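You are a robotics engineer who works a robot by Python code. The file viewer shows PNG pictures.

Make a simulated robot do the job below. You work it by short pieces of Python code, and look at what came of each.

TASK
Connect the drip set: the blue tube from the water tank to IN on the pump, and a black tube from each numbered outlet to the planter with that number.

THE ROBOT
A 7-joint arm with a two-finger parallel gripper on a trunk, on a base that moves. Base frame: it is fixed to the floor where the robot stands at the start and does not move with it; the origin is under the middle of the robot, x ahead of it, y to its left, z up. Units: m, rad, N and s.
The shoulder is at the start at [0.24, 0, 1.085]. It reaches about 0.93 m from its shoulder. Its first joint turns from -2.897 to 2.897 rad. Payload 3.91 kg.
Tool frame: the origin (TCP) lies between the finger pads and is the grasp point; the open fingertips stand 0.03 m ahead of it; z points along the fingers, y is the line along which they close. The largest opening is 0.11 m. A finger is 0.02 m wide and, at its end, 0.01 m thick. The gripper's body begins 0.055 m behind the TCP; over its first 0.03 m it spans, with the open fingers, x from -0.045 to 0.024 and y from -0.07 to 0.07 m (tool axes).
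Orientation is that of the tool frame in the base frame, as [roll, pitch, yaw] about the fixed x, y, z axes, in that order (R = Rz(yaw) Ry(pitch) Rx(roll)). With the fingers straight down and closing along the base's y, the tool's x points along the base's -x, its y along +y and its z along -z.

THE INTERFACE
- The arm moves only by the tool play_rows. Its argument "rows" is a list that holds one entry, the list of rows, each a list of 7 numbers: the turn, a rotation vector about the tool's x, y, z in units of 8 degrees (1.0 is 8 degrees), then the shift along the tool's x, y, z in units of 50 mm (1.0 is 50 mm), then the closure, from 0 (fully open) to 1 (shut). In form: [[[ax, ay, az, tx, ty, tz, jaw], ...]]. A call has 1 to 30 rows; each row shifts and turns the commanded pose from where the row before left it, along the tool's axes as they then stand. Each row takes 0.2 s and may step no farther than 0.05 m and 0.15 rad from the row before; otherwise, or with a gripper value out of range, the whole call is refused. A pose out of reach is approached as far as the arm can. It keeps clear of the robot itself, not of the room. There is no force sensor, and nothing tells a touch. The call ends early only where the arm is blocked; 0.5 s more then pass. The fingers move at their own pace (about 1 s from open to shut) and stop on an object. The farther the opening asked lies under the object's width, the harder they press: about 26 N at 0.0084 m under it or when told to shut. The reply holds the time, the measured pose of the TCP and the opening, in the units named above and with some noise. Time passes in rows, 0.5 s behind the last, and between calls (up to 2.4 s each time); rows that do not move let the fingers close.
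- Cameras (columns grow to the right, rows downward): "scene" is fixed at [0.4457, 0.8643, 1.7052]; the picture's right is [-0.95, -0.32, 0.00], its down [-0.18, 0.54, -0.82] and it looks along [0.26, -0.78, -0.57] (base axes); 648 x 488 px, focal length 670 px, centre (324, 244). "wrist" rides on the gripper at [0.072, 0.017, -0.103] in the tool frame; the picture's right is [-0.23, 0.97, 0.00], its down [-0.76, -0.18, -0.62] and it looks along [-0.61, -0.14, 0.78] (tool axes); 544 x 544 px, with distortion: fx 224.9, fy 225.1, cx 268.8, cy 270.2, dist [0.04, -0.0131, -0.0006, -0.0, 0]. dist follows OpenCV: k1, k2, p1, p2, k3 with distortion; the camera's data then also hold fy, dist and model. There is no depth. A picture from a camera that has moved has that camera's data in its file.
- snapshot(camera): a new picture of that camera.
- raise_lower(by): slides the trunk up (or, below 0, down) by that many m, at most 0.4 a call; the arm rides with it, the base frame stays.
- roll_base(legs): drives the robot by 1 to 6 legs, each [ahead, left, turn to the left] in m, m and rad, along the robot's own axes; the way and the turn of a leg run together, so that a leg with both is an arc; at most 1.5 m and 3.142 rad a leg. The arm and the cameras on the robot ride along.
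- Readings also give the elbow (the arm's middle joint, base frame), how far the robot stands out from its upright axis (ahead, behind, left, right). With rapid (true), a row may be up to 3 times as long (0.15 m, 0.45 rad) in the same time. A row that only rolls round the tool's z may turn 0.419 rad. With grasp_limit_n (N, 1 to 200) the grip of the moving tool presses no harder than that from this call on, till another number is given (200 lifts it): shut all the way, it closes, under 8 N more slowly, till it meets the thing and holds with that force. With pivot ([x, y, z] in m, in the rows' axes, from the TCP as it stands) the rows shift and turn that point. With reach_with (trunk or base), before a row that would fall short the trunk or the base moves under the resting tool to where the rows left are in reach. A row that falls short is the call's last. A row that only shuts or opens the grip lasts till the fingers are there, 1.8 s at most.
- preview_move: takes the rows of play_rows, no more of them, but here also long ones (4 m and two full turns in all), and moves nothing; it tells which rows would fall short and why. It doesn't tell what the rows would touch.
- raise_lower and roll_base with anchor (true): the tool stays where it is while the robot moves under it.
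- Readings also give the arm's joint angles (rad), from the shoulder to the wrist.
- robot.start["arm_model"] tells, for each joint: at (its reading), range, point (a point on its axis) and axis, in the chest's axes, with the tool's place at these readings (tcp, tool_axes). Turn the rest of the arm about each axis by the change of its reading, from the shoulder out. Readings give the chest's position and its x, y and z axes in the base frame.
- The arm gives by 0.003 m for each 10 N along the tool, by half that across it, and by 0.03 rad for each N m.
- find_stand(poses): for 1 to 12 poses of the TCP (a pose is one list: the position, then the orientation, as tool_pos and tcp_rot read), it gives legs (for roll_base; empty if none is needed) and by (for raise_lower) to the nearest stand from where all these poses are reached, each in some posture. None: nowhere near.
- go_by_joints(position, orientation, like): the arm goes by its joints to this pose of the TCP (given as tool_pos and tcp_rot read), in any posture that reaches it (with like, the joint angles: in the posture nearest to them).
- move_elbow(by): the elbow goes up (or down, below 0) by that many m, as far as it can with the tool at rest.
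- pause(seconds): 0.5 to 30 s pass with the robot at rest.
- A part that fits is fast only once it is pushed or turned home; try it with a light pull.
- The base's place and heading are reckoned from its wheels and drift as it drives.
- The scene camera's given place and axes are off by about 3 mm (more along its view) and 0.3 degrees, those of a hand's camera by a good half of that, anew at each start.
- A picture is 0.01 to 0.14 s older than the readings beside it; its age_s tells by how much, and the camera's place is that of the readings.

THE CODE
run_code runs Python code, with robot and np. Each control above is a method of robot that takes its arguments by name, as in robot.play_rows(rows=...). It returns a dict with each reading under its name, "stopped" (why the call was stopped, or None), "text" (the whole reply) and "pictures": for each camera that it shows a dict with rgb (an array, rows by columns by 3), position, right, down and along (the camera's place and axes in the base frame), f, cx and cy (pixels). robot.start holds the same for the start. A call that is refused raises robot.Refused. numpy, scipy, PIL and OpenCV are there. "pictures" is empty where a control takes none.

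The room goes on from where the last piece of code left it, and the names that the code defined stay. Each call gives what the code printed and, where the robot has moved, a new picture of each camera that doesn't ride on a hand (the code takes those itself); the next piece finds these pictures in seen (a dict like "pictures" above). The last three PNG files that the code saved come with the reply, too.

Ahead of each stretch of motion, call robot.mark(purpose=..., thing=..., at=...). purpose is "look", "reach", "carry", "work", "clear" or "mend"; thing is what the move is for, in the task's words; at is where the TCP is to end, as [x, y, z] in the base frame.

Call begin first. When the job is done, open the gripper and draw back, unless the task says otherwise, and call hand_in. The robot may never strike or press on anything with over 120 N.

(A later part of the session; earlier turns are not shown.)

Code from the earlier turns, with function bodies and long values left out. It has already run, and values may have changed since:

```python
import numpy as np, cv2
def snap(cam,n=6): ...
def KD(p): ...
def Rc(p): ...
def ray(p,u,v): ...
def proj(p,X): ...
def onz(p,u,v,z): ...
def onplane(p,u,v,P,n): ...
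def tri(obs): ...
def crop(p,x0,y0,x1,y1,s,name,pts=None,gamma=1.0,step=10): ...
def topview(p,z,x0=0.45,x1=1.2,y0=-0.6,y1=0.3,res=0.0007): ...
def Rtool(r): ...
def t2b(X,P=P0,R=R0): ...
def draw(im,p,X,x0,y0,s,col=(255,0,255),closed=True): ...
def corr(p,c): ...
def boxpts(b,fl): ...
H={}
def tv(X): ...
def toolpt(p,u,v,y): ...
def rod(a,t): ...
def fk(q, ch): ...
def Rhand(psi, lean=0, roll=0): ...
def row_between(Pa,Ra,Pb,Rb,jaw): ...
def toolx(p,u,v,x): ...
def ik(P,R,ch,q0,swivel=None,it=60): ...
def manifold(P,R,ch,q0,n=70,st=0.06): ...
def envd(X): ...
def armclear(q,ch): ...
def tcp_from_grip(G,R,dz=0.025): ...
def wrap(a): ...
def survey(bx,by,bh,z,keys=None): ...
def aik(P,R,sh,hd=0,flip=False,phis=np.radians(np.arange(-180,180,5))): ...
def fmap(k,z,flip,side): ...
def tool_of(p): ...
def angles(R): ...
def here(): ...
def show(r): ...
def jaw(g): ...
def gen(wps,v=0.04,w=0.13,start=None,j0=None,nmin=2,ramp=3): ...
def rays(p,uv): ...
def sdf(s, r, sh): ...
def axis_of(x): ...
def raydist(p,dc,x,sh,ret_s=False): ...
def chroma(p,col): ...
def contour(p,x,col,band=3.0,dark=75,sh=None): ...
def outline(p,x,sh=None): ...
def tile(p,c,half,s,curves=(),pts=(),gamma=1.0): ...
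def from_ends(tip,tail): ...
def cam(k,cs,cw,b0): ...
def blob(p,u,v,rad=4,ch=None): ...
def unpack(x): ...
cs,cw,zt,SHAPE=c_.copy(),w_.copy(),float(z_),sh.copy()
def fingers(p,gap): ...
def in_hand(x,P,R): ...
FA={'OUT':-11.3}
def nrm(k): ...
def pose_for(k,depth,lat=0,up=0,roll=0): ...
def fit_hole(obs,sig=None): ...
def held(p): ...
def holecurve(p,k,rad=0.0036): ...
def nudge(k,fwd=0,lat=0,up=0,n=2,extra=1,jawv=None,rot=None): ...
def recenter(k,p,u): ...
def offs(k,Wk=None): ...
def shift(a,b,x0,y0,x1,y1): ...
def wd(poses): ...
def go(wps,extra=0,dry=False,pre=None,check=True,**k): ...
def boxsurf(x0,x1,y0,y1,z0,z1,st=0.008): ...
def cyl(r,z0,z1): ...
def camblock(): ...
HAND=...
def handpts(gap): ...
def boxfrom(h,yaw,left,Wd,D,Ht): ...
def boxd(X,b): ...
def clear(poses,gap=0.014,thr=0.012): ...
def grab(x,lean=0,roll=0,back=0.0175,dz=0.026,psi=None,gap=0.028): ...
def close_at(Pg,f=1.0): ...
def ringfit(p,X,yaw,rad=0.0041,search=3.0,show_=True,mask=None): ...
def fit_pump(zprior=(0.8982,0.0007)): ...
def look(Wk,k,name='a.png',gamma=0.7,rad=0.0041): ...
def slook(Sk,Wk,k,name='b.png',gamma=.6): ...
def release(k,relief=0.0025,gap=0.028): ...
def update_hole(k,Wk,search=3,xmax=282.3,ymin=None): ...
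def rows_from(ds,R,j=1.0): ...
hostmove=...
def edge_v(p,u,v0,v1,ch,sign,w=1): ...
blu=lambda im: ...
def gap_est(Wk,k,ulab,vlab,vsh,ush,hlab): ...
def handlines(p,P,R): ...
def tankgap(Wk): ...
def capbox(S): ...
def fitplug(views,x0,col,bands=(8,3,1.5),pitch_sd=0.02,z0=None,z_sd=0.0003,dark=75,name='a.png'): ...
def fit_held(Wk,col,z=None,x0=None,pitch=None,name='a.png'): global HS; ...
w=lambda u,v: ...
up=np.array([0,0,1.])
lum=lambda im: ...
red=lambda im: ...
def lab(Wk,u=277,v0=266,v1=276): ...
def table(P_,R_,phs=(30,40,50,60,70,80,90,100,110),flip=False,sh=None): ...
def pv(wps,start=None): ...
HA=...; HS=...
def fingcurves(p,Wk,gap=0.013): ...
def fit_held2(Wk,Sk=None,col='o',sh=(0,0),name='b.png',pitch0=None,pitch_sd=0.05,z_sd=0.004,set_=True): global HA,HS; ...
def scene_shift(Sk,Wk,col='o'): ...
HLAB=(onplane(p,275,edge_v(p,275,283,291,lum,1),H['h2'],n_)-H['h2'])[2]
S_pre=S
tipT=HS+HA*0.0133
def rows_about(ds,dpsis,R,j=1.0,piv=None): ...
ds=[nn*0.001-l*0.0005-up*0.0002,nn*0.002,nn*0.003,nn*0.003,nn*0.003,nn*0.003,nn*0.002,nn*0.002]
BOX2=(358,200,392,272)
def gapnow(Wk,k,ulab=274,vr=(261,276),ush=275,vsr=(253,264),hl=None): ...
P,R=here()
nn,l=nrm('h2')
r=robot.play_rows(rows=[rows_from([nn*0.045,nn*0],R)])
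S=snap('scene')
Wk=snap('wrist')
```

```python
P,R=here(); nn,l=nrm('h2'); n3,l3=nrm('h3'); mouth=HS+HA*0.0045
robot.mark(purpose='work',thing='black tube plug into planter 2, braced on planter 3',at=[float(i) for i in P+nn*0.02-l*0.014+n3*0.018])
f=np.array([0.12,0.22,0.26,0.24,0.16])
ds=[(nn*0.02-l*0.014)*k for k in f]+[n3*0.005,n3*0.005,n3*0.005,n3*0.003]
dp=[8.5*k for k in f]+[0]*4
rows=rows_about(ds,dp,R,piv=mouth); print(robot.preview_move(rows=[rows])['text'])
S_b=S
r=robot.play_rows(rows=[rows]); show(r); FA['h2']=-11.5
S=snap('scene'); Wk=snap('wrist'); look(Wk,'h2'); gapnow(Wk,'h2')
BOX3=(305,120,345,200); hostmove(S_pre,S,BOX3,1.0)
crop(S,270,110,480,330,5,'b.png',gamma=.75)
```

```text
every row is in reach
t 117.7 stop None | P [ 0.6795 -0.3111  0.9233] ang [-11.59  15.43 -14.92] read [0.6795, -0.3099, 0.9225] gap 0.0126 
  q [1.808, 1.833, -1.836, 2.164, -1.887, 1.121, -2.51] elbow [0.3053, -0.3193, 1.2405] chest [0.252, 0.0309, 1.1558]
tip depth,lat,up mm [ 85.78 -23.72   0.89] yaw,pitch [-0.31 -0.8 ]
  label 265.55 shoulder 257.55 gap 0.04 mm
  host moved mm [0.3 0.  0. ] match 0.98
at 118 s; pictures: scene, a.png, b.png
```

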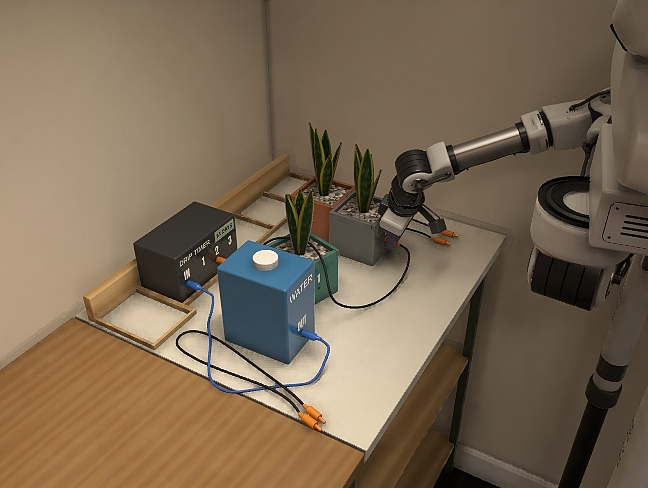

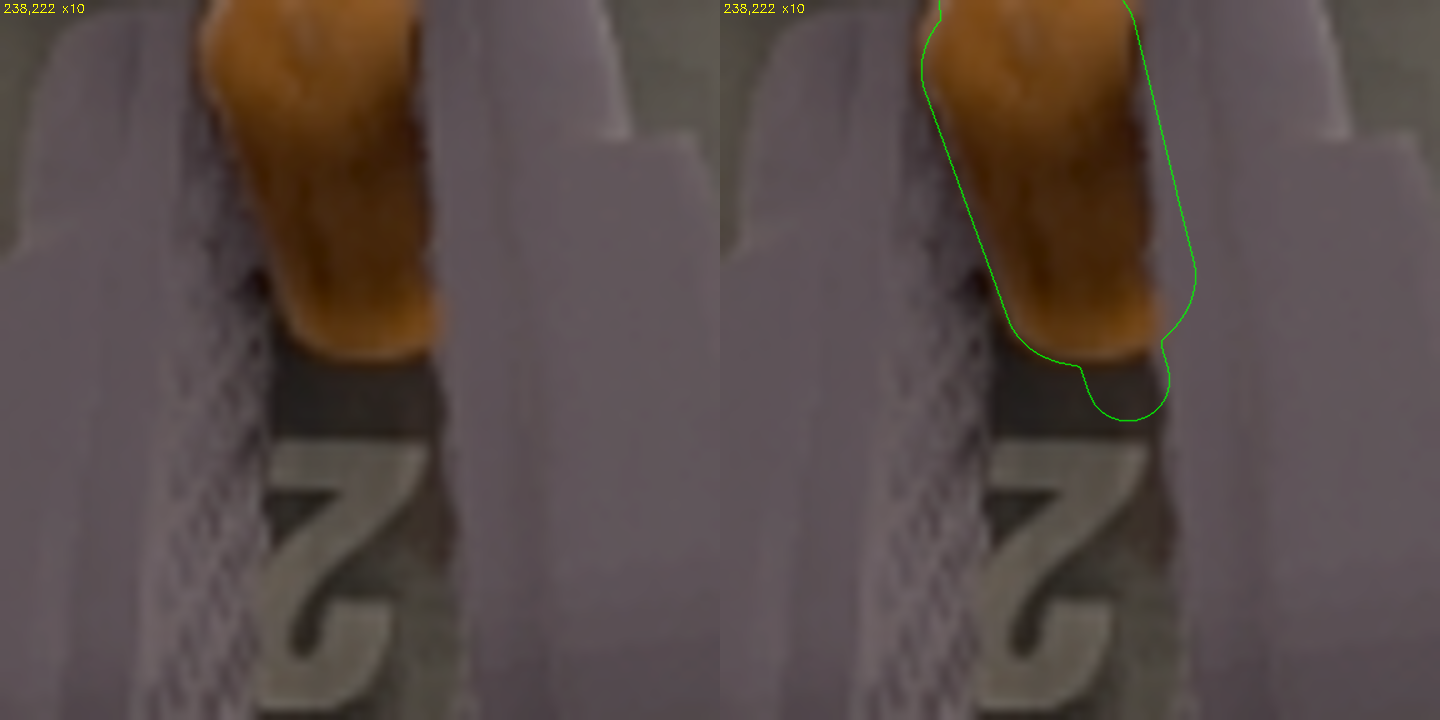

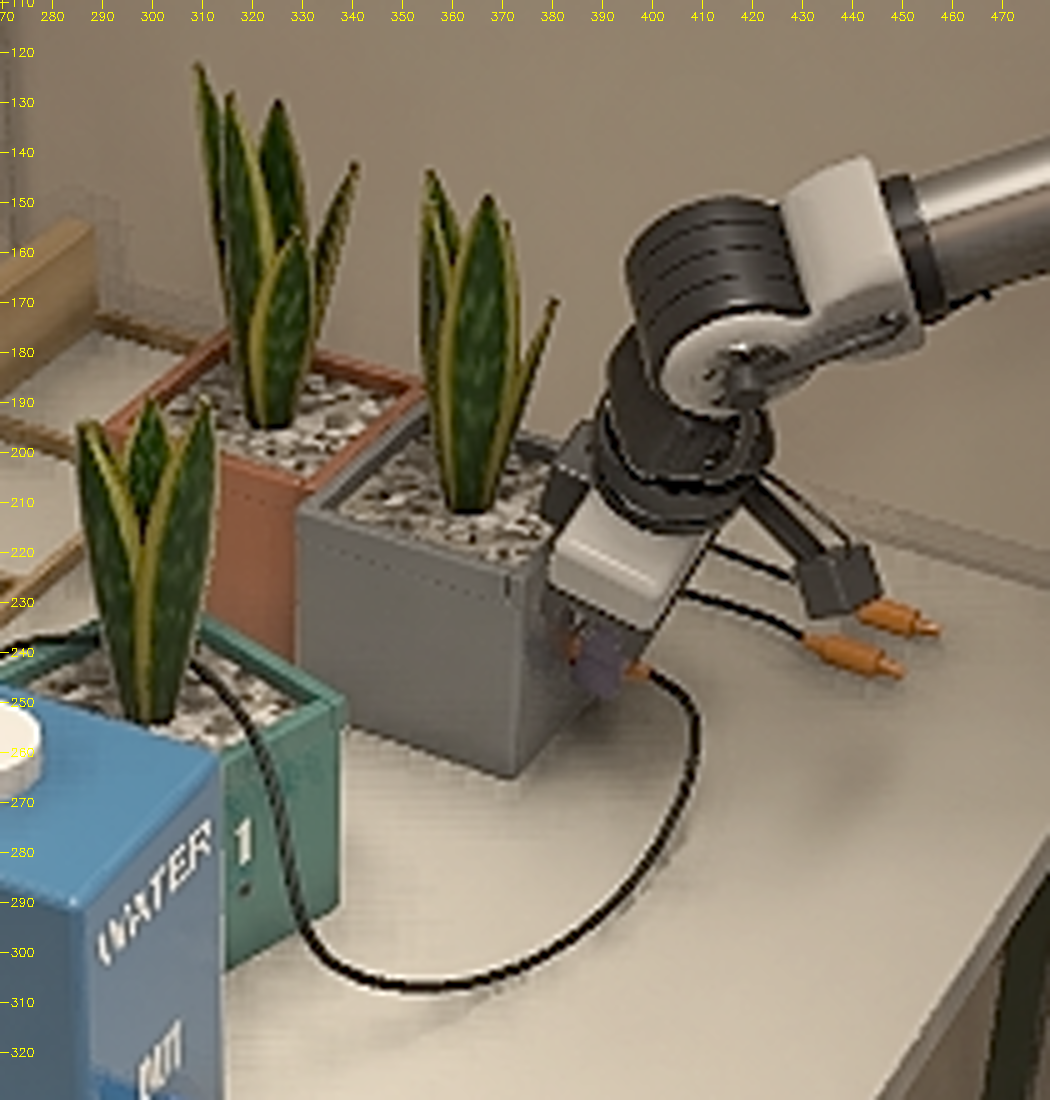

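```python
P,R=here(); now=P+R@HS; H2_orig=H['h2'].copy(); D=H2_orig-now; D[2]=0; print(D)
u_=D/np.linalg.norm(D); Dc=D+u_*0.005
prof=np.array([2,3,4,5,6,7,7,7,7,7,7,6,5,4,2.]); prof/=prof.sum(); cum=np.cumsum(prof)
# path bows so that it starts along planter 3's axis and ends along planter 2's own
n0,_=nrm('h3'); FA['h2']=-20.2; n1,_=nrm('h2'); L_=np.linalg.norm(Dc)
def bez(t): 
    c1=-n0*L_*0.2; c2=Dc+n1*L_*0.3; return 3*(1-t)**2*t*c1+3*(1-t)*t*t*c2+t**3*Dc
tt=np.linspace(0,1,200); B=np.array([bez(t) for t in tt]); s_=np.r_[0,np.cumsum(np.linalg.norm(np.diff(B,axis=0),axis=1))]
pts=np.array([bez(np.interp(c_*s_[-1],s_,tt)) for c_ in np.r_[0,cum]]); ds=np.diff(pts,axis=0); ds[:3,2]+=0.0005
yaw=-8.6*np.clip((np.r_[0,cum]-0.1)/0.8,0,1); rows=rows_about(ds,np.diff(yaw),R,piv=HS); print(robot.preview_move(rows=[rows])['text'])
robot.mark(purpose='work',thing='pull test, drawing planter 2 back to its place',at=[float(i) for i in P+D])
r=robot.play_rows(rows=[rows]); show(r)
S=snap('scene'); Wk=snap('wrist'); look(Wk,'h2'); gapnow(Wk,'h2'); hostmove(S_pre,S,BOX2,0.93); hostmove(S_pre,S,(378,150,412,225),1.02)
crop(S,270,110,480,330,5,'b.png',gamma=.75)
```

```text
[-0.0666  0.0377  0.    ]
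every row is in reach
t 121.1 stop None | P [ 0.6138 -0.2675  0.9228] ang [-19.85  16.25 -14.95] read [0.6138, -0.2671, 0.923] gap 0.0126 
  q [1.944, 1.862, -1.826, 2.409, -1.969, 1.189, -2.25] elbow [0.2573, -0.3082, 1.2479] chest [0.255, 0.0303, 1.1534]
tip depth,lat,up mm [11.58  2.35  0.87] yaw,pitch [ 0.34 -0.02]
  label 266.45 shoulder 257.60 gap 0.85 mm
  host moved mm [-0.6  1.4  0. ] match 0.85
  host moved mm [-0.6  2.1  0. ] match 0.93
at 121 s; pictures: scene, a.png, b.png
```

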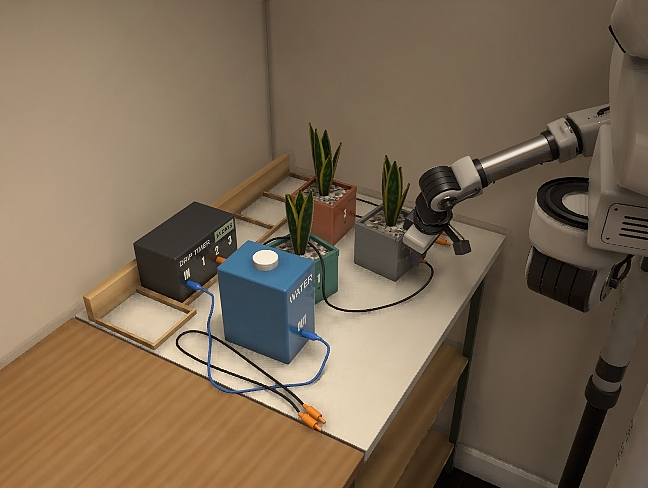

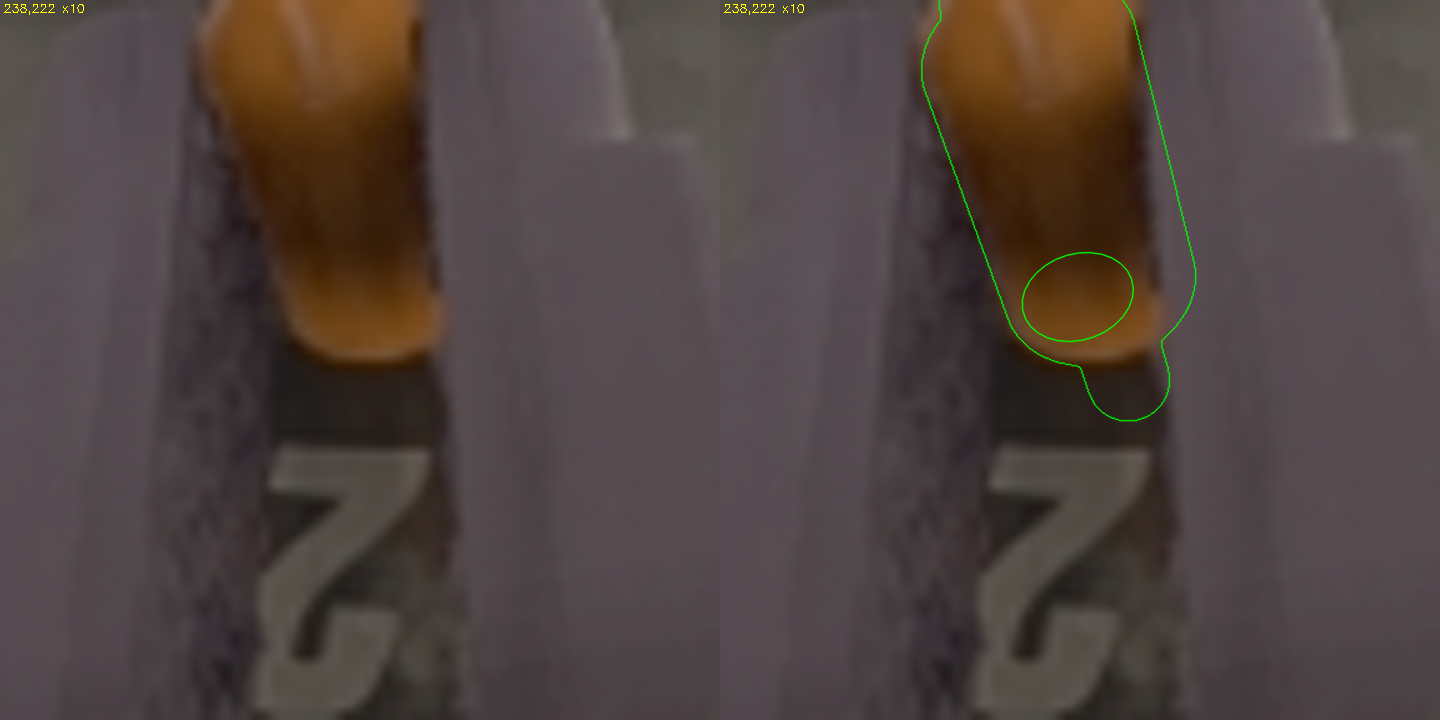

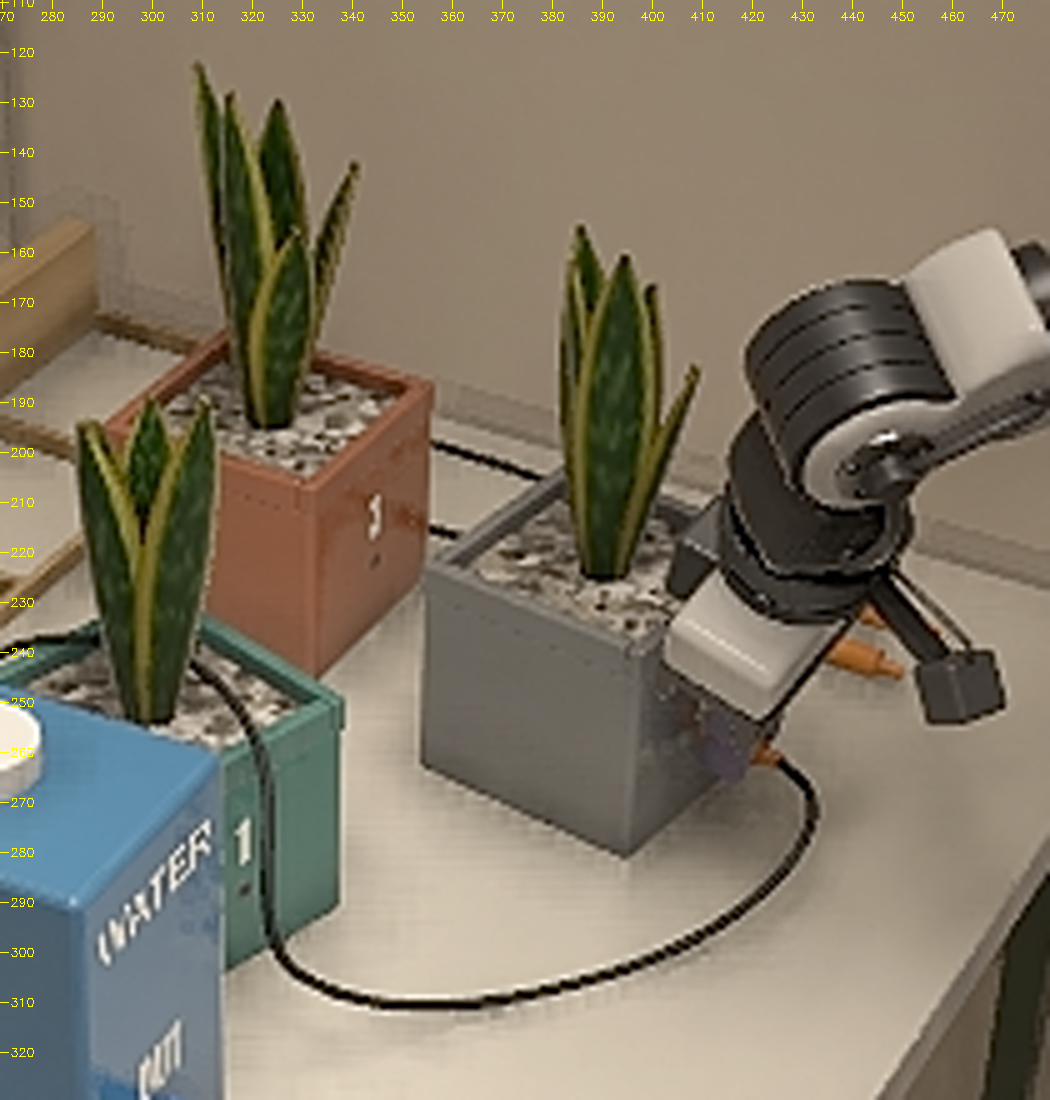

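```python
nudge('h2',0.0055,-0.001,-0.001,n=2,extra=1)
S=snap('scene'); Wk=snap('wrist'); look(Wk,'h2'); gapnow(Wk,'h2'); hostmove(S_pre,S,(378,150,412,225),1.02)
```

```text
t 122.0 stop None | P [ 0.6161 -0.269   0.9237] ang [-19.93  15.86 -14.87] read [0.6172, -0.269, 0.9231] gap 0.0126 
  q [1.932, 1.862, -1.826, 2.396, -1.958, 1.192, -2.253] elbow [0.2614, -0.3058, 1.2478] chest [0.2532, 0.0311, 1.1527]
  asked [ 5.5 -1.  -1. ] moved [ 2.66 -0.61  0.9 ] rot [ 0.21  0.32 -0.18]
tip depth,lat,up mm [14.05  1.66  1.52] yaw,pitch [ 0.17 -0.39]
  label 266.35 shoulder 257.55 gap 0.88 mm
  host moved mm [1.1 1.  0. ] match 0.89
at 122 s; pictures: scene, a.png
```

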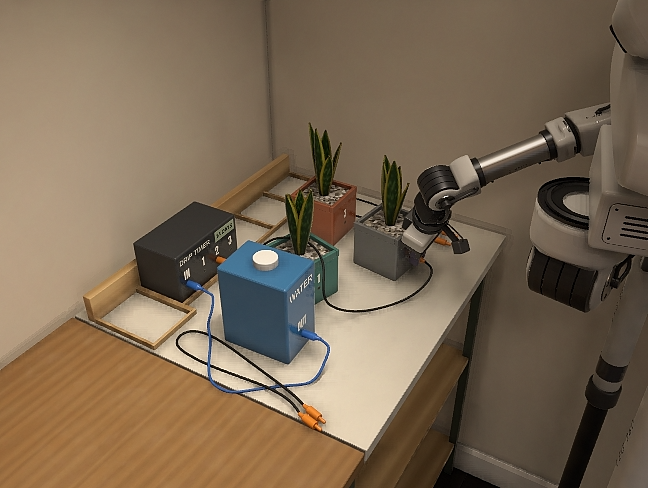

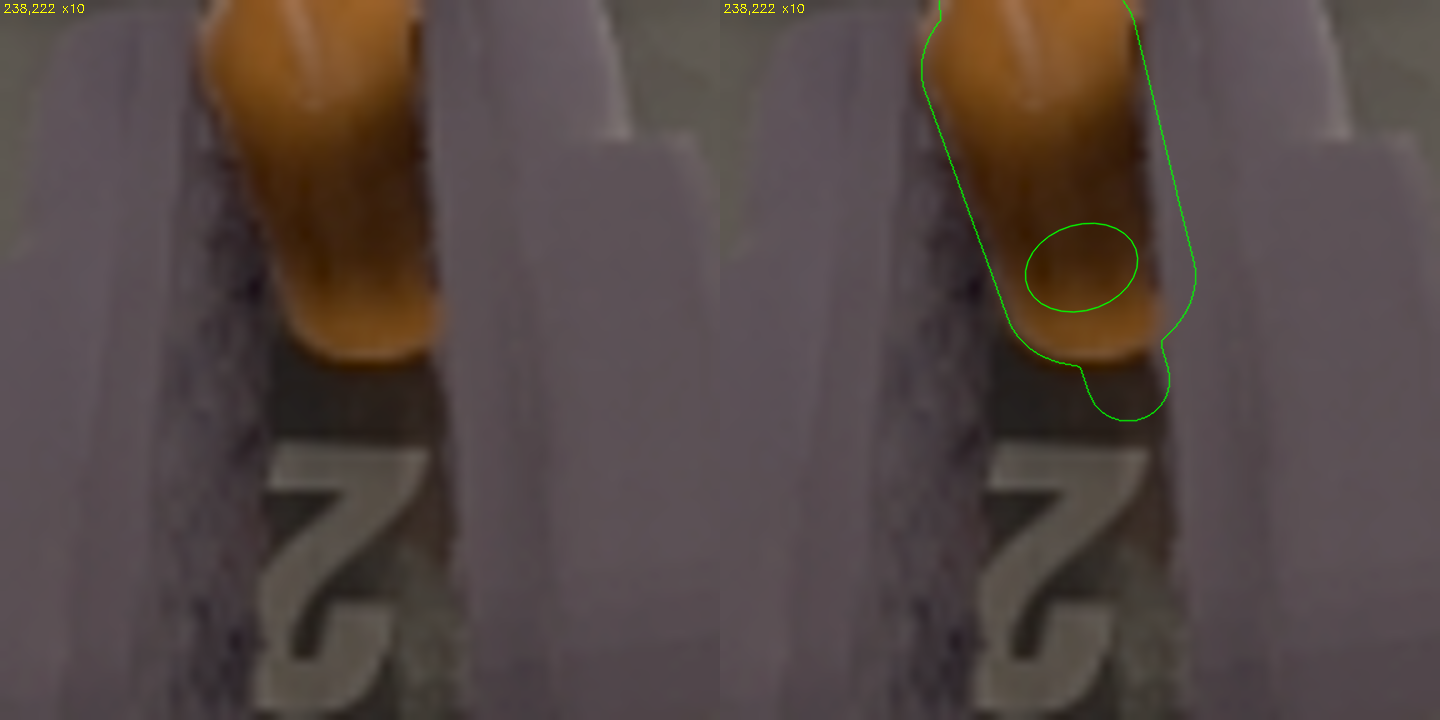

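```python
P,R=here(); n1,l1=nrm('h2')
F_=-Dc-(n1*0.0055-l1*0.001); F_[2]=-0.0005
prof=np.array([4,8,11,12,12,11,8,5,3.]); prof/=prof.sum(); cum=np.r_[0,np.cumsum(prof)]
Fa=F_-n3*0.007
ds=[Fa*k for k in prof]+[n3*0.004,n3*0.0035]
yw=8.6*(np.exp(0.87*cum)-1)/(np.exp(0.87)-1)
rows=rows_about(ds,list(np.diff(yw))+[0,0],R,piv=HS); print(robot.preview_move(rows=[rows])['text'])
robot.mark(purpose='mend',thing='black tube plug in planter 2, pressed home again',at=[float(i) for i in P+F_])
r=robot.play_rows(rows=[rows]); show(r); FA['h2']=-11.5
S=snap('scene'); Wk=snap('wrist'); look(Wk,'h2'); gapnow(Wk,'h2'); hostmove(S_pre,S,BOX3,1.0)
```

```text
every row is in reach
t 124.5 stop None | P [ 0.6797 -0.3112  0.9234] ang [-11.88  15.53 -14.69] read [0.6795, -0.3105, 0.9241] gap 0.0126 
  q [1.81, 1.831, -1.827, 2.164, -1.88, 1.129, -2.51] elbow [0.3032, -0.3182, 1.2353] chest [0.2526, 0.0302, 1.153]
tip depth,lat,up mm [ 86.04 -23.89   1.04] yaw,pitch [-0.57 -0.7 ]
  label 265.50 shoulder 257.55 gap -0.03 mm
  host moved mm [ 0.5 -0.1  0. ] match 0.97
at 125 s; pictures: scene, a.png
```

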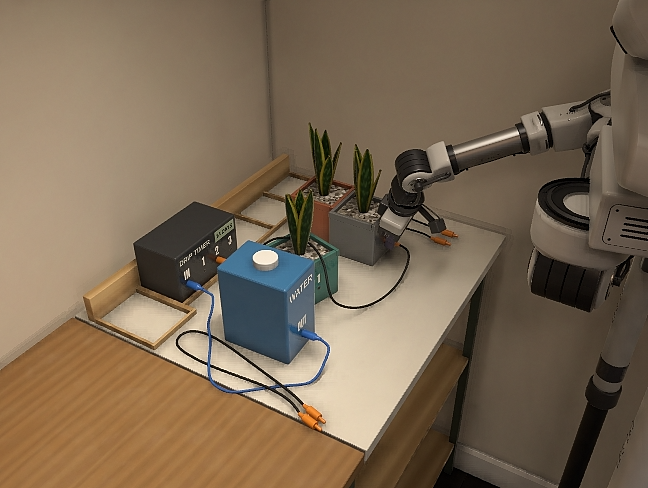

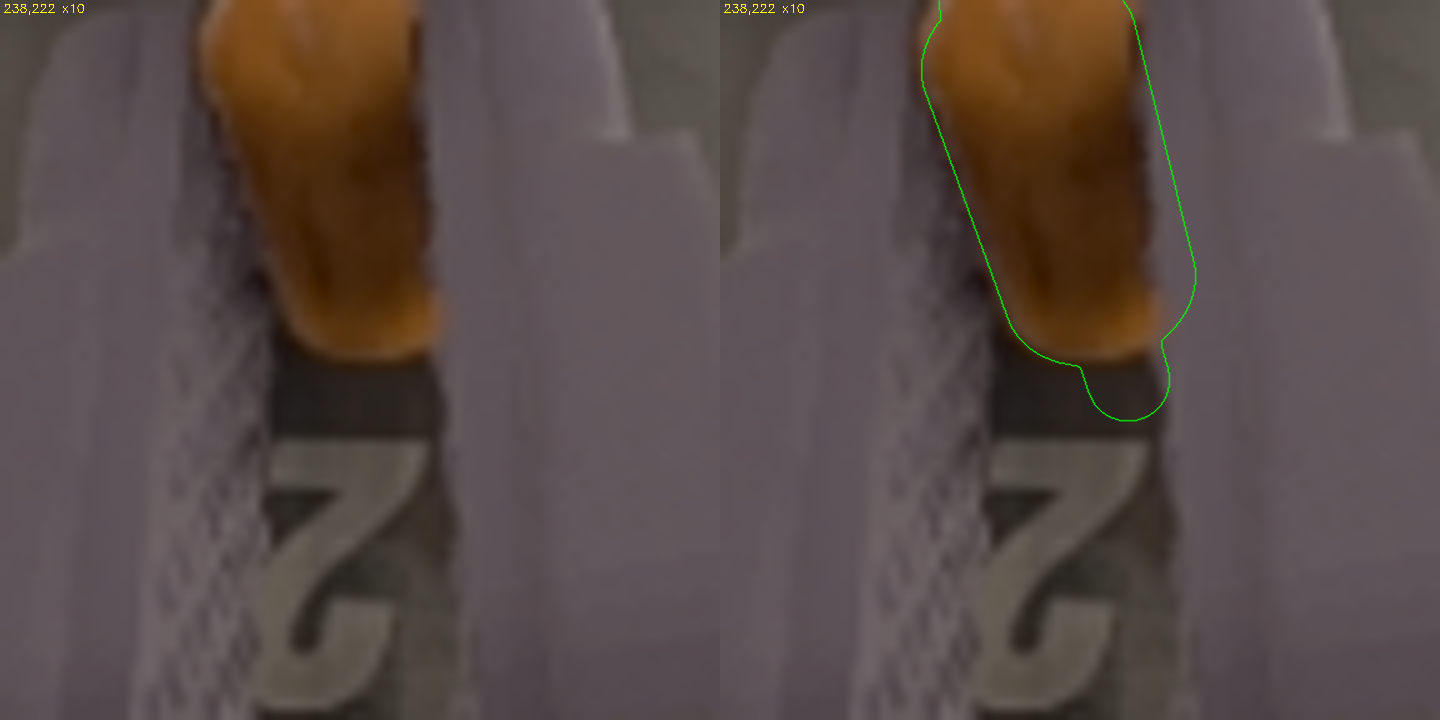

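```python
P,R=here(); now=P+R@HS; D=H2_orig-now; D[2]=0; u_=D/np.linalg.norm(D); LT=np.linalg.norm(D); print(LT)
yawat=lambda s: -8.6*(1-np.exp(-11.3*s))/(1-np.exp(-11.3*LT))
st=np.array([1.5,2,3,4,4,3.5,2])*1e-3; cum=np.r_[0,np.cumsum(st)]
ds=[-n3*0.002+up*0.002,-n3*0.0015+up*0.002]+[u_*k for k in st]
rows=rows_about(ds,[0,0]+list(np.diff(yawat(cum))),R,piv=HS)
robot.mark(purpose='work',thing='pull test, drawing planter 2 back to its place',at=[float(i) for i in P+D])
r=robot.play_rows(rows=[rows]); show(r); FA['h2']=-11.5+yawat(cum[-1]); done=cum[-1]
Wk=snap('wrist'); look(Wk,'h2'); gapnow(Wk,'h2')
```

```text
0.07680847573623971
t 126.7 stop None | P [ 0.6629 -0.3016  0.9236] ang [-14.4   15.58 -14.49] read [0.6647, -0.3007, 0.9236] gap 0.0126 
  q [1.847, 1.843, -1.822, 2.227, -1.895, 1.141, -2.438] elbow [0.2915, -0.3133, 1.2406] chest [0.2545, 0.03, 1.1511]
tip depth,lat,up mm [ 68.26 -15.86   1.2 ] yaw,pitch [-0.07 -0.66]
  label 265.50 shoulder 257.50 gap 0.00 mm
at 127 s; pictures: scene, a.png
```

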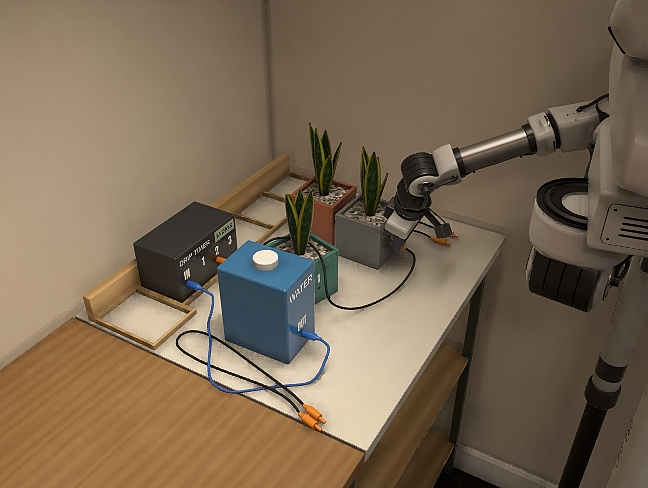

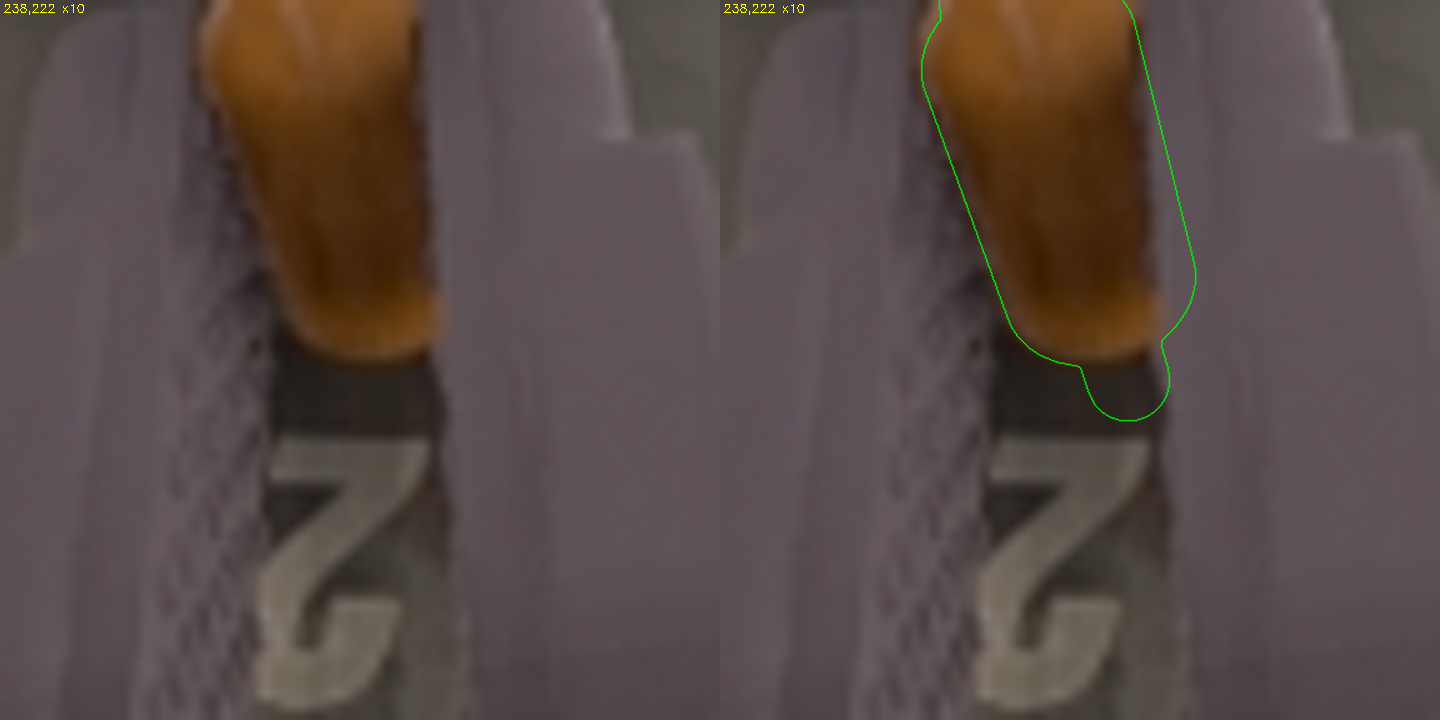

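```python
P,R=here(); rem=LT-done+0.001
st=np.array([1.5,2.5,3.5]+[4.5]*10+[3.5,2]); st*=rem/st.sum(); cum=done+np.r_[0,np.cumsum(st)]
rows=rows_about([u_*k for k in st],np.diff(yawat(cum)),R,piv=HS); print(robot.preview_move(rows=[rows])['text'])
r=robot.play_rows(rows=[rows]); show(r); FA['h2']=-20.2
S=snap('scene'); Wk=snap('wrist'); look(Wk,'h2'); gapnow(Wk,'h2'); hostmove(S_pre,S,(378,150,412,225),1.02)
Sx=corr(S,cs); crop(Sx,160,300,360,450,6,'b.png',gamma=.8)
```

```text
every row is in reach
t 130.0 stop None | P [ 0.6141 -0.2714  0.9237] ang [-19.76  15.66 -14.63] read [0.6143, -0.2699, 0.9248] gap 0.0126 
  q [1.946, 1.857, -1.819, 2.4, -1.953, 1.194, -2.267] elbow [0.2578, -0.3059, 1.2474] chest [0.2544, 0.0288, 1.1533]
tip depth,lat,up mm [12.93 -1.07  1.38] yaw,pitch [ 0.29 -0.58]
  label 265.40 shoulder 257.30 gap 0.10 mm
  host moved mm [-0.2 -0.2  0. ] match 0.93
at 130 s; pictures: scene, a.png, b.png
```

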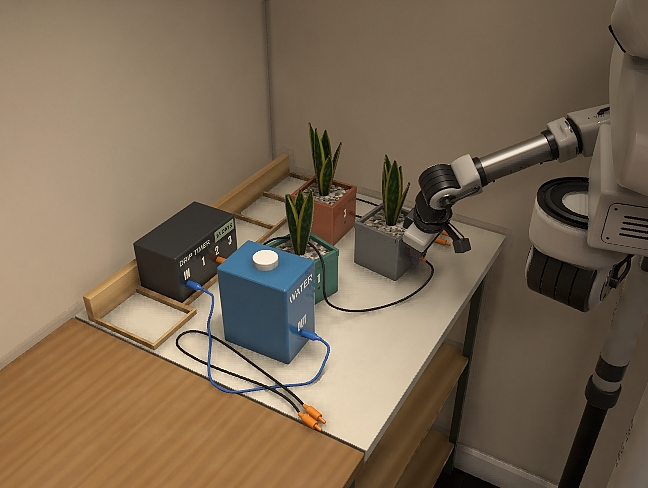

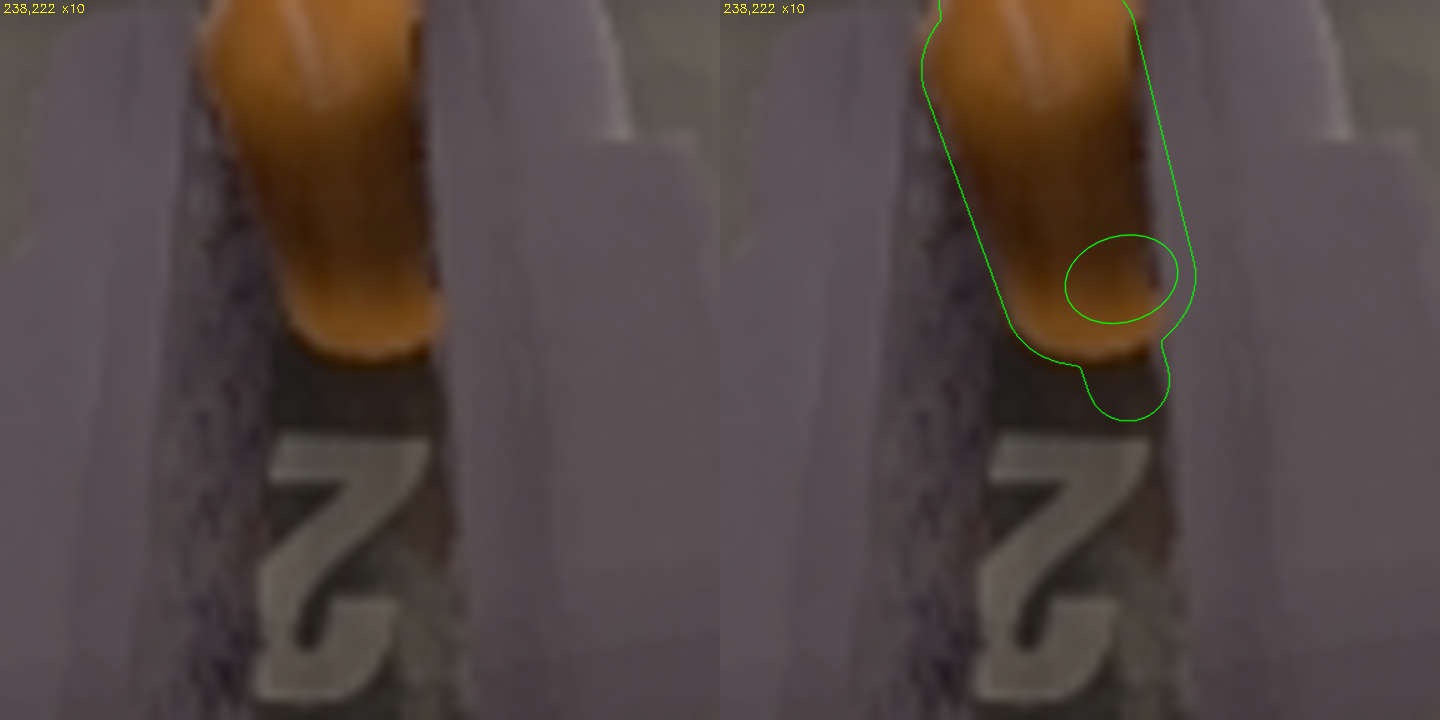

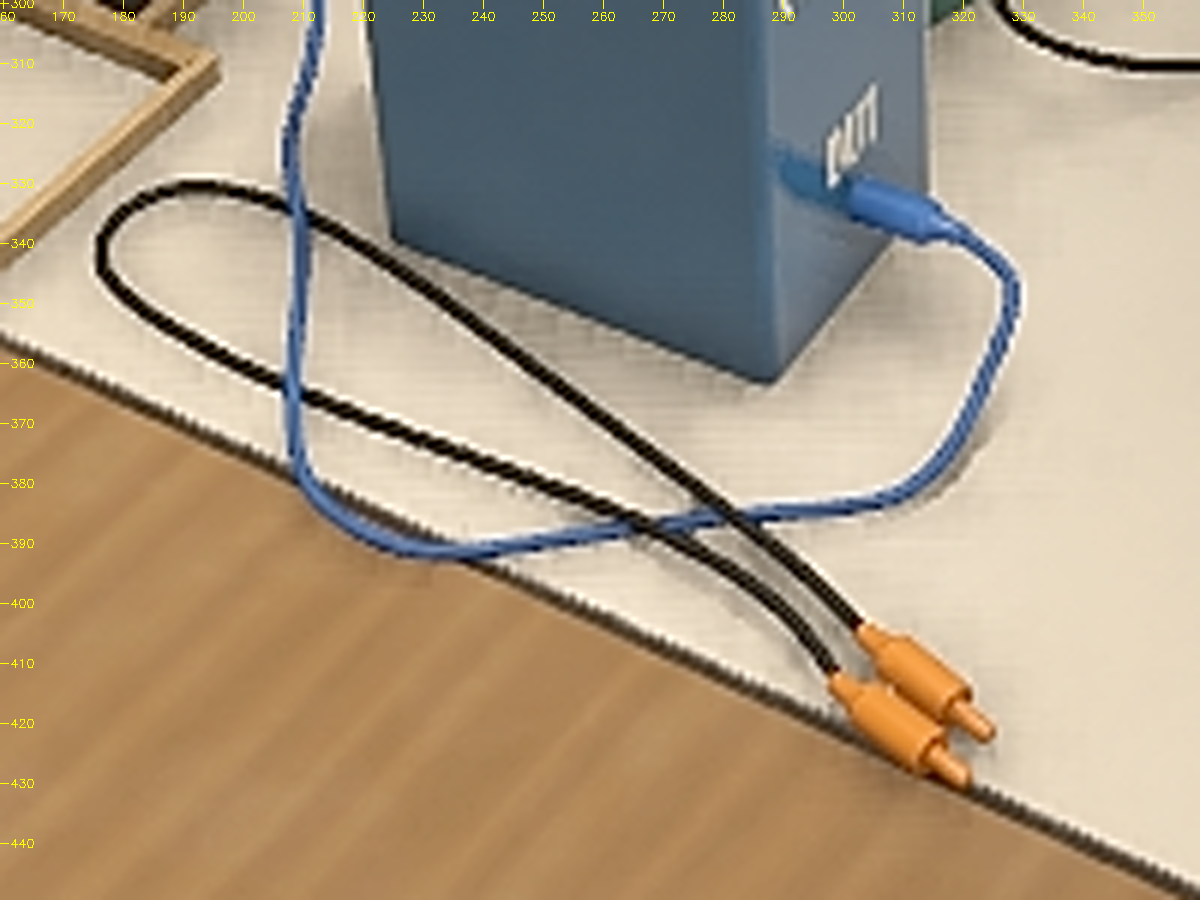

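```python
za=zt+0.0068
xa1=fitplug([Sx],from_ends(onz(Sx,325,422.5,za),onz(Sx,302.5,404,za)),'o',bands=(2,1.2),dark=0,name='a.png')
xa2=fitplug([Sx],from_ends(onz(Sx,321,429.5,za),onz(Sx,298,412,za)),'o',bands=(2,1.2),dark=0,name='b.png')
a_=axis_of(xa1); l_=np.array([-a_[1],a_[0],0])
for s in (0.013,0,-0.025,-0.038): q_=xa2[:3]+axis_of(xa2)*s-xa1[:3]; print(s,np.round([q_@a_*1e3,q_@l_*1e3],1))
T1=np.array([onz(Sx,u,v,z) for u,v,z in [(302.5,404,za),(293,394.5,za),(283,386.5,za+0.001),(270,376.5,za-.001),(250,361,zt+.003),(230,347,zt+.002),(210,335,zt+.002),(192,330.5,zt+.002),(180,334.5,zt+.002),(176,342,zt+.002),(182,351,zt+.002),(200,360.5,zt+.002),(230,373,zt+.002),(255,382.5,zt+.004),(267,387.5,za+.001),(280,394.5,za),(290,402,za),(298,412,za)]])
print('length',np.linalg.norm(np.diff(T1,axis=0),axis=1).sum()); print(np.round(np.c_[T1[:,:2],(T1-xa1[:3])@a_,(T1-xa1[:3])@l_],4))
print('crack',onz(Sx,240,394,zt),onz(Sx,340,439,zt))
```

```text
plug [0.6838 0.1647 0.8659] [152.4  -0.1] bias 0.08 cost 3.2 [54]
  plug [0.6851 0.1809 0.8659] [155.1   0. ] bias 0.31 cost 6.0 [59]
0.013 [ 19.3 -14.4]
0 [  6.4 -15. ]
-0.025 [-18.6 -16.2]
-0.038 [-31.6 -16.8]
length 0.6218283953531437
[[ 0.7184  0.1468 -0.0389 -0.0002]
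 [ 0.7407  0.1323 -0.0653  0.0024]
 [ 0.7628  0.1218 -0.0898  0.0015]
 [ 0.7934  0.1055 -0.1245  0.0017]
 [ 0.8427  0.0795 -0.1803  0.002 ]
 [ 0.8923  0.0573 -0.2345 -0.0013]
 [ 0.9415  0.0399 -0.2861 -0.0086]
 [ 0.9791  0.0396 -0.3196 -0.0258]
 [ 0.995   0.0569 -0.3257 -0.0485]
 [ 0.992   0.0775 -0.3136 -0.0653]
 [ 0.9701  0.0951 -0.2859 -0.0708]
 [ 0.928   0.1064 -0.2434 -0.0613]
 [ 0.8642  0.1171 -0.1819 -0.0413]
 [ 0.813   0.1254 -0.1327 -0.025 ]
 [ 0.7876  0.1327 -0.1068 -0.0197]
 [ 0.7613  0.1394 -0.0803 -0.0134]
 [ 0.7395  0.1495 -0.0564 -0.0122]
 [ 0.7194  0.1653 -0.0313 -0.017 ]]
crack [0.8282 0.1545 0.8591] [0.6397 0.1899 0.8591]
at 130 s; pictures: a.png, b.png
```

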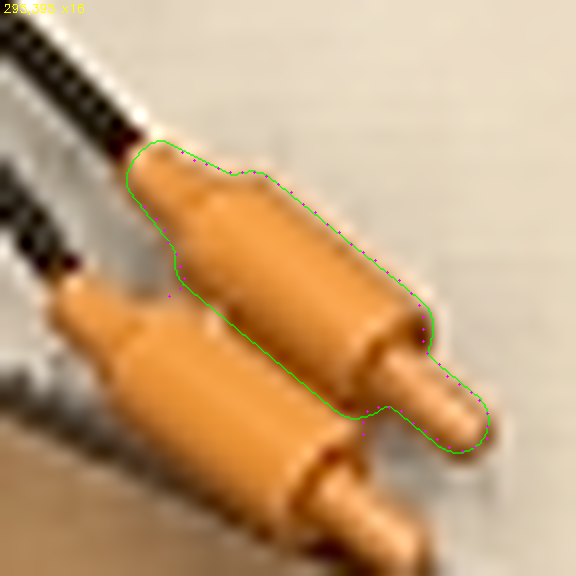

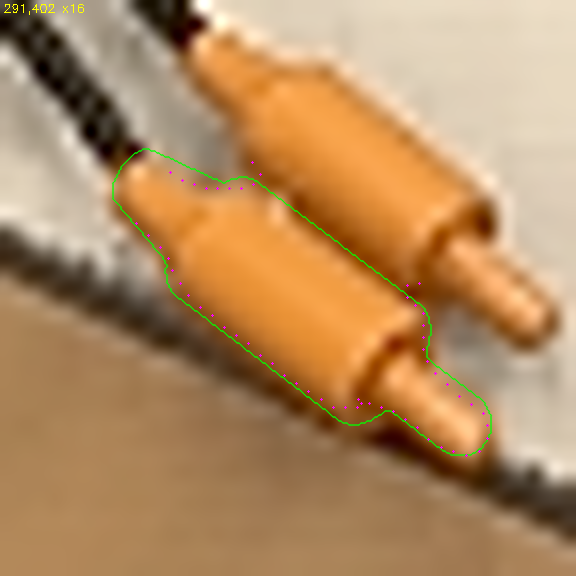

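```python
def portpose(k,depth,lean,roll,lat=0,up_=0,dz=0.026,yaw=0):
    n,l=nrm(k); R_=Rhand(FA[k]+yaw,lean,roll); return tcp_from_grip(H[k]+n*(depth-0.0133-0.0178)+l*lat+[0,0,up_],R_,dz),R_
for lean,roll in [(0,0),(0,8),(0,15),(-6,0),(-6,8),(-10,0),(-10,8)]:
    ps=[portpose('o1',d_,lean,roll) for d_ in (-0.007,0.0133)]; print('o1',lean,roll,wd(ps),end=''); clear(ps,thr=0.015)
for lean,roll in [(0,0),(10,0),(10,10),(15,10),(15,15),(10,15),(20,10)]:
    ps=[portpose('h1',d_,lean,roll) for d_ in (-0.012,0.0133)]; print('h1',lean,roll,wd(ps),end=''); clear(ps,thr=0.02)
print({k:(v.min(0),v.max(0)) for k,v in HAND.items()})
```

```text
o1 0 0 [0.64, 0.66]  clearance: {('body', 'pump'): (0.0056, 1), ('box', 'pump'): (0.0096, 1), ('cam', 'tank'): (0.0023, 0), ('fing', 'pump'): (0.004, 1)}
o1 0 8 [0.641, 0.661]  clearance: {('body', 'pump'): (-0.0027, 1), ('box', 'pump'): (0.0064, 0), ('cam', 'tank'): (0.0066, 0), ('fing', 'pump'): (0.004, 1)}
o1 0 15 [0.642, 0.663]  clearance: {('body', 'pump'): (-0.0071, 1), ('box', 'pump'): (0.0023, 0), ('fing', 'pump'): (0.0039, 1)}
o1 -6 0 [0.664, 0.684]  clearance: {('body', 'pump'): (0.0026, 1), ('box', 'pump'): (0.0044, 0), ('fing', 'pump'): (-0.0036, 1)}
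o1 -6 8 [0.665, 0.685]  clearance: {('body', 'pump'): (-0.0056, 1), ('box', 'pump'): (0.0013, 1), ('fing', 'pump'): (-0.0037, 1)}
o1 -10 0 [0.68, 0.7]  clearance: {('body', 'pump'): (0.0002, 1), ('box', 'pump'): (0.0005, 1), ('fing', 'pump'): (-0.0073, 1)}
o1 -10 8 [0.681, 0.701]  clearance: {('body', 'pump'): (-0.0081, 1), ('box', 'pump'): (-0.0026, 1), ('fing', 'pump'): (-0.0086, 1)}
h1 0 0 [0.412, 0.437]  clearance: {('body', 'tank'): (0.0112, 0), ('box', 'p1'): (0.0179, 1), ('wrist', 'leaf1'): (-0.0124, 1), ('body', 'p1'): (0.0139, 1), ('box', 'leaf1'): (0.0028, 1), ('neck', 'leaf1'): (0.0012, 1), ('fing', 'p1'): (0.0026, 1)}
h1 10 0 [0.373, 0.398]  clearance: {('body', 'tank'): (0.0112, 1), ('body', 'p1'): (0.0179, 1), ('fing', 'p1'): (0.005, 1)}
h1 10 10 [0.368, 0.393]  clearance: {('body', 'p1'): (0.0104, 1), ('box', 'p1'): (0.0177, 1), ('fing', 'p1'): (0.005, 1)}
h1 15 10 [0.349, 0.374]  clearance: {('body', 'p1'): (0.0161, 1), ('fing', 'p1'): (0.0049, 1)}
h1 15 15 [0.348, 0.373]  clearance: {('body', 'p1'): (0.0144, 1), ('box', 'p1'): (0.0173, 1), ('fing', 'p1'): (0.0049, 1)}
h1 10 15 [0.367, 0.392]  clearance: {('body', 'p1'): (0.0078, 1), ('box', 'p1'): (0.0145, 1), ('fing', 'p1'): (0.005, 1)}
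h1 20 10 [0.331, 0.356]  clearance: {('fing', 'p1'): (0.0048, 1)}
{'body': (array([-0.024, -0.054, -0.095]), array([ 0.024,  0.054, -0.055])), 'box': (array([-0.045, -0.017, -0.095]), array([-0.024,  0.017, -0.059])), 'cam': (array([ 0.0596,  0.0029, -0.1329]), array([ 0.1023,  0.0368, -0.0947])), 'neck': (array([-0.0365, -0.0369, -0.17  ]), array([ 0.037 ,  0.0369, -0.095 ])), 'wrist': (array([-0.0513, -0.0518, -0.245 ]), array([ 0.052 ,  0.0518, -0.165 ]))}
at 130 s; pictures: none, as the robot has not moved
```

```python
P,R=here(); nn,l=nrm('h2'); ja=jaw(0.020)
a_=axis_of(xa1); la=np.array([-a_[1],a_[0],0]); psa=np.degrees(xa1[3])-360
Pa=xa1[:3]-a_*0.051+la*0.0067; Pa[2]=zt+0.0325
wp=[(P-R[:,2]*0.025+[0.002,0,0],(-20,15,-14),jaw(0.028)),([0.612,-0.215,1.0],(-40,10,-12),jaw(0.026)),([0.645,-0.09,1.04],(-100,4,-4),ja),([0.675,0.05,1.03],(-160,0,0),ja),([0.715,0.125,0.97],(-198,0,0),ja),(Pa+[0,0,0.03],(psa,0,0),ja)]
rows,poses=go(wp,dry=True,v=0.04,w=0.145); c=clear(poses,gap=0.024,thr=0.02)
clear([(Pa,Rhand(psa,0,0)),(Pa+la*0.018,Rhand(psa,0,0))],gap=0.02,thr=0.03)
```

```text
27 rows every row is in reach [0.327, 0.322, 0.319, 0.322, 0.324, 0.326, 0.33, 0.333, 0.336, 0.338, 0.339, 0.339, 0.337, 0.334, 0.33, 0.327, 0.326, 0.326, 0.329, 0.334, 0.342, 0.351, 0.361, 0.372, 0.38, 0.386, 0.388]
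  clearance: {('fing', 'p2'): (0.0042, 0), ('cam', 'tank'): (0.0002, 26)}
  clearance: {('cam', 'tank'): (-0.0159, 1)}
at 130 s; pictures: scene
```

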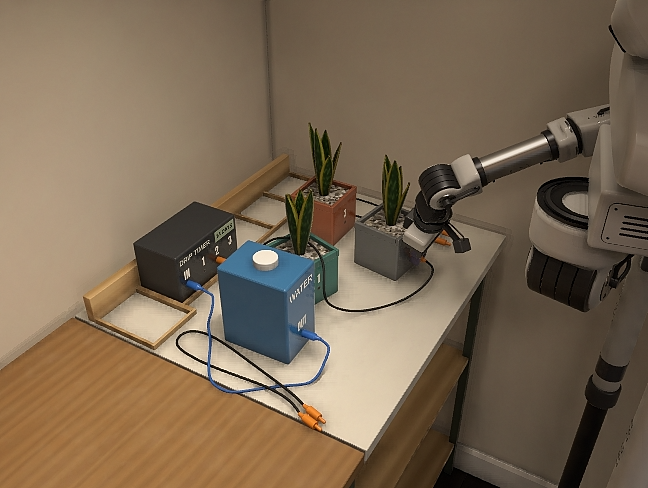

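```python
def tippose(s,l,psi,lean,roll,h=0.003):
    R_=Rhand(psi,lean,roll); T=xa1[:3]+a_*s+la*l; P_=T-R_[:,2]*0.03
    X=handpts(0.016)['fing']@R_.T+P_; P_[2]+=zt+h-X[:,2].min(); return P_,R_
for psi,lean,roll in [(psa,-10,0),(psa,-15,0),(psa+8,-10,0),(psa+8,-15,0),(psa+8,0,0),(psa+8,0,8),(psa+8,-8,6)]:
    for l in (0.005,0.021):
        print(round(psi),lean,roll,l,end=''); clear([tippose(-0.051,l,psi,lean,roll)],gap=0.016,thr=0.04)
for l,dp in [(0,0),(0.016,0),(0.016,8)]:
    print('grasp',l,dp,end=''); clear([tippose(-0.018,l,psa+dp,0,0)],gap=0.02,thr=0.04)
```

```text
-208 -10 0 0.005  clearance: {('cam', 'tank'): (0.0088, 0)}
-208 -10 0 0.021  clearance: {('cam', 'tank'): (0.0054, 0)}
-208 -15 0 0.005  clearance: {('cam', 'tank'): (0.0232, 0)}
-208 -15 0 0.021  clearance: {('cam', 'tank'): (0.0199, 0)}
-200 -10 0 0.005  clearance: {('cam', 'tank'): (0.0134, 0)}
-200 -10 0 0.021  clearance: {('cam', 'tank'): (0.0046, 0)}
-200 -15 0 0.005  clearance: {('cam', 'tank'): (0.0214, 0)}
-200 -15 0 0.021  clearance: {('cam', 'tank'): (0.0181, 0)}
-200 0 0 0.005  clearance: {('cam', 'tank'): (0.0088, 0)}
-200 0 0 0.021  clearance: {('cam', 'tank'): (-0.0065, 0)}
-200 0 8 0.005  clearance: {('cam', 'tank'): (0.0292, 0)}
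-200 0 8 0.021  clearance: {('cam', 'tank'): (0.014, 0)}
-200 -8 6 0.005  clearance: {('cam', 'tank'): (0.0289, 0)}
-200 -8 6 0.021  clearance: {('cam', 'tank'): (0.0137, 0)}
grasp 0 0  clearance: {('cam', 'tank'): (0.0164, 0)}
grasp 0.016 0  clearance: {('cam', 'tank'): (0.0122, 0)}
grasp 0.016 8  clearance: {('cam', 'tank'): (0.0116, 0)}
at 130 s; pictures: none, as the robot has not moved
```

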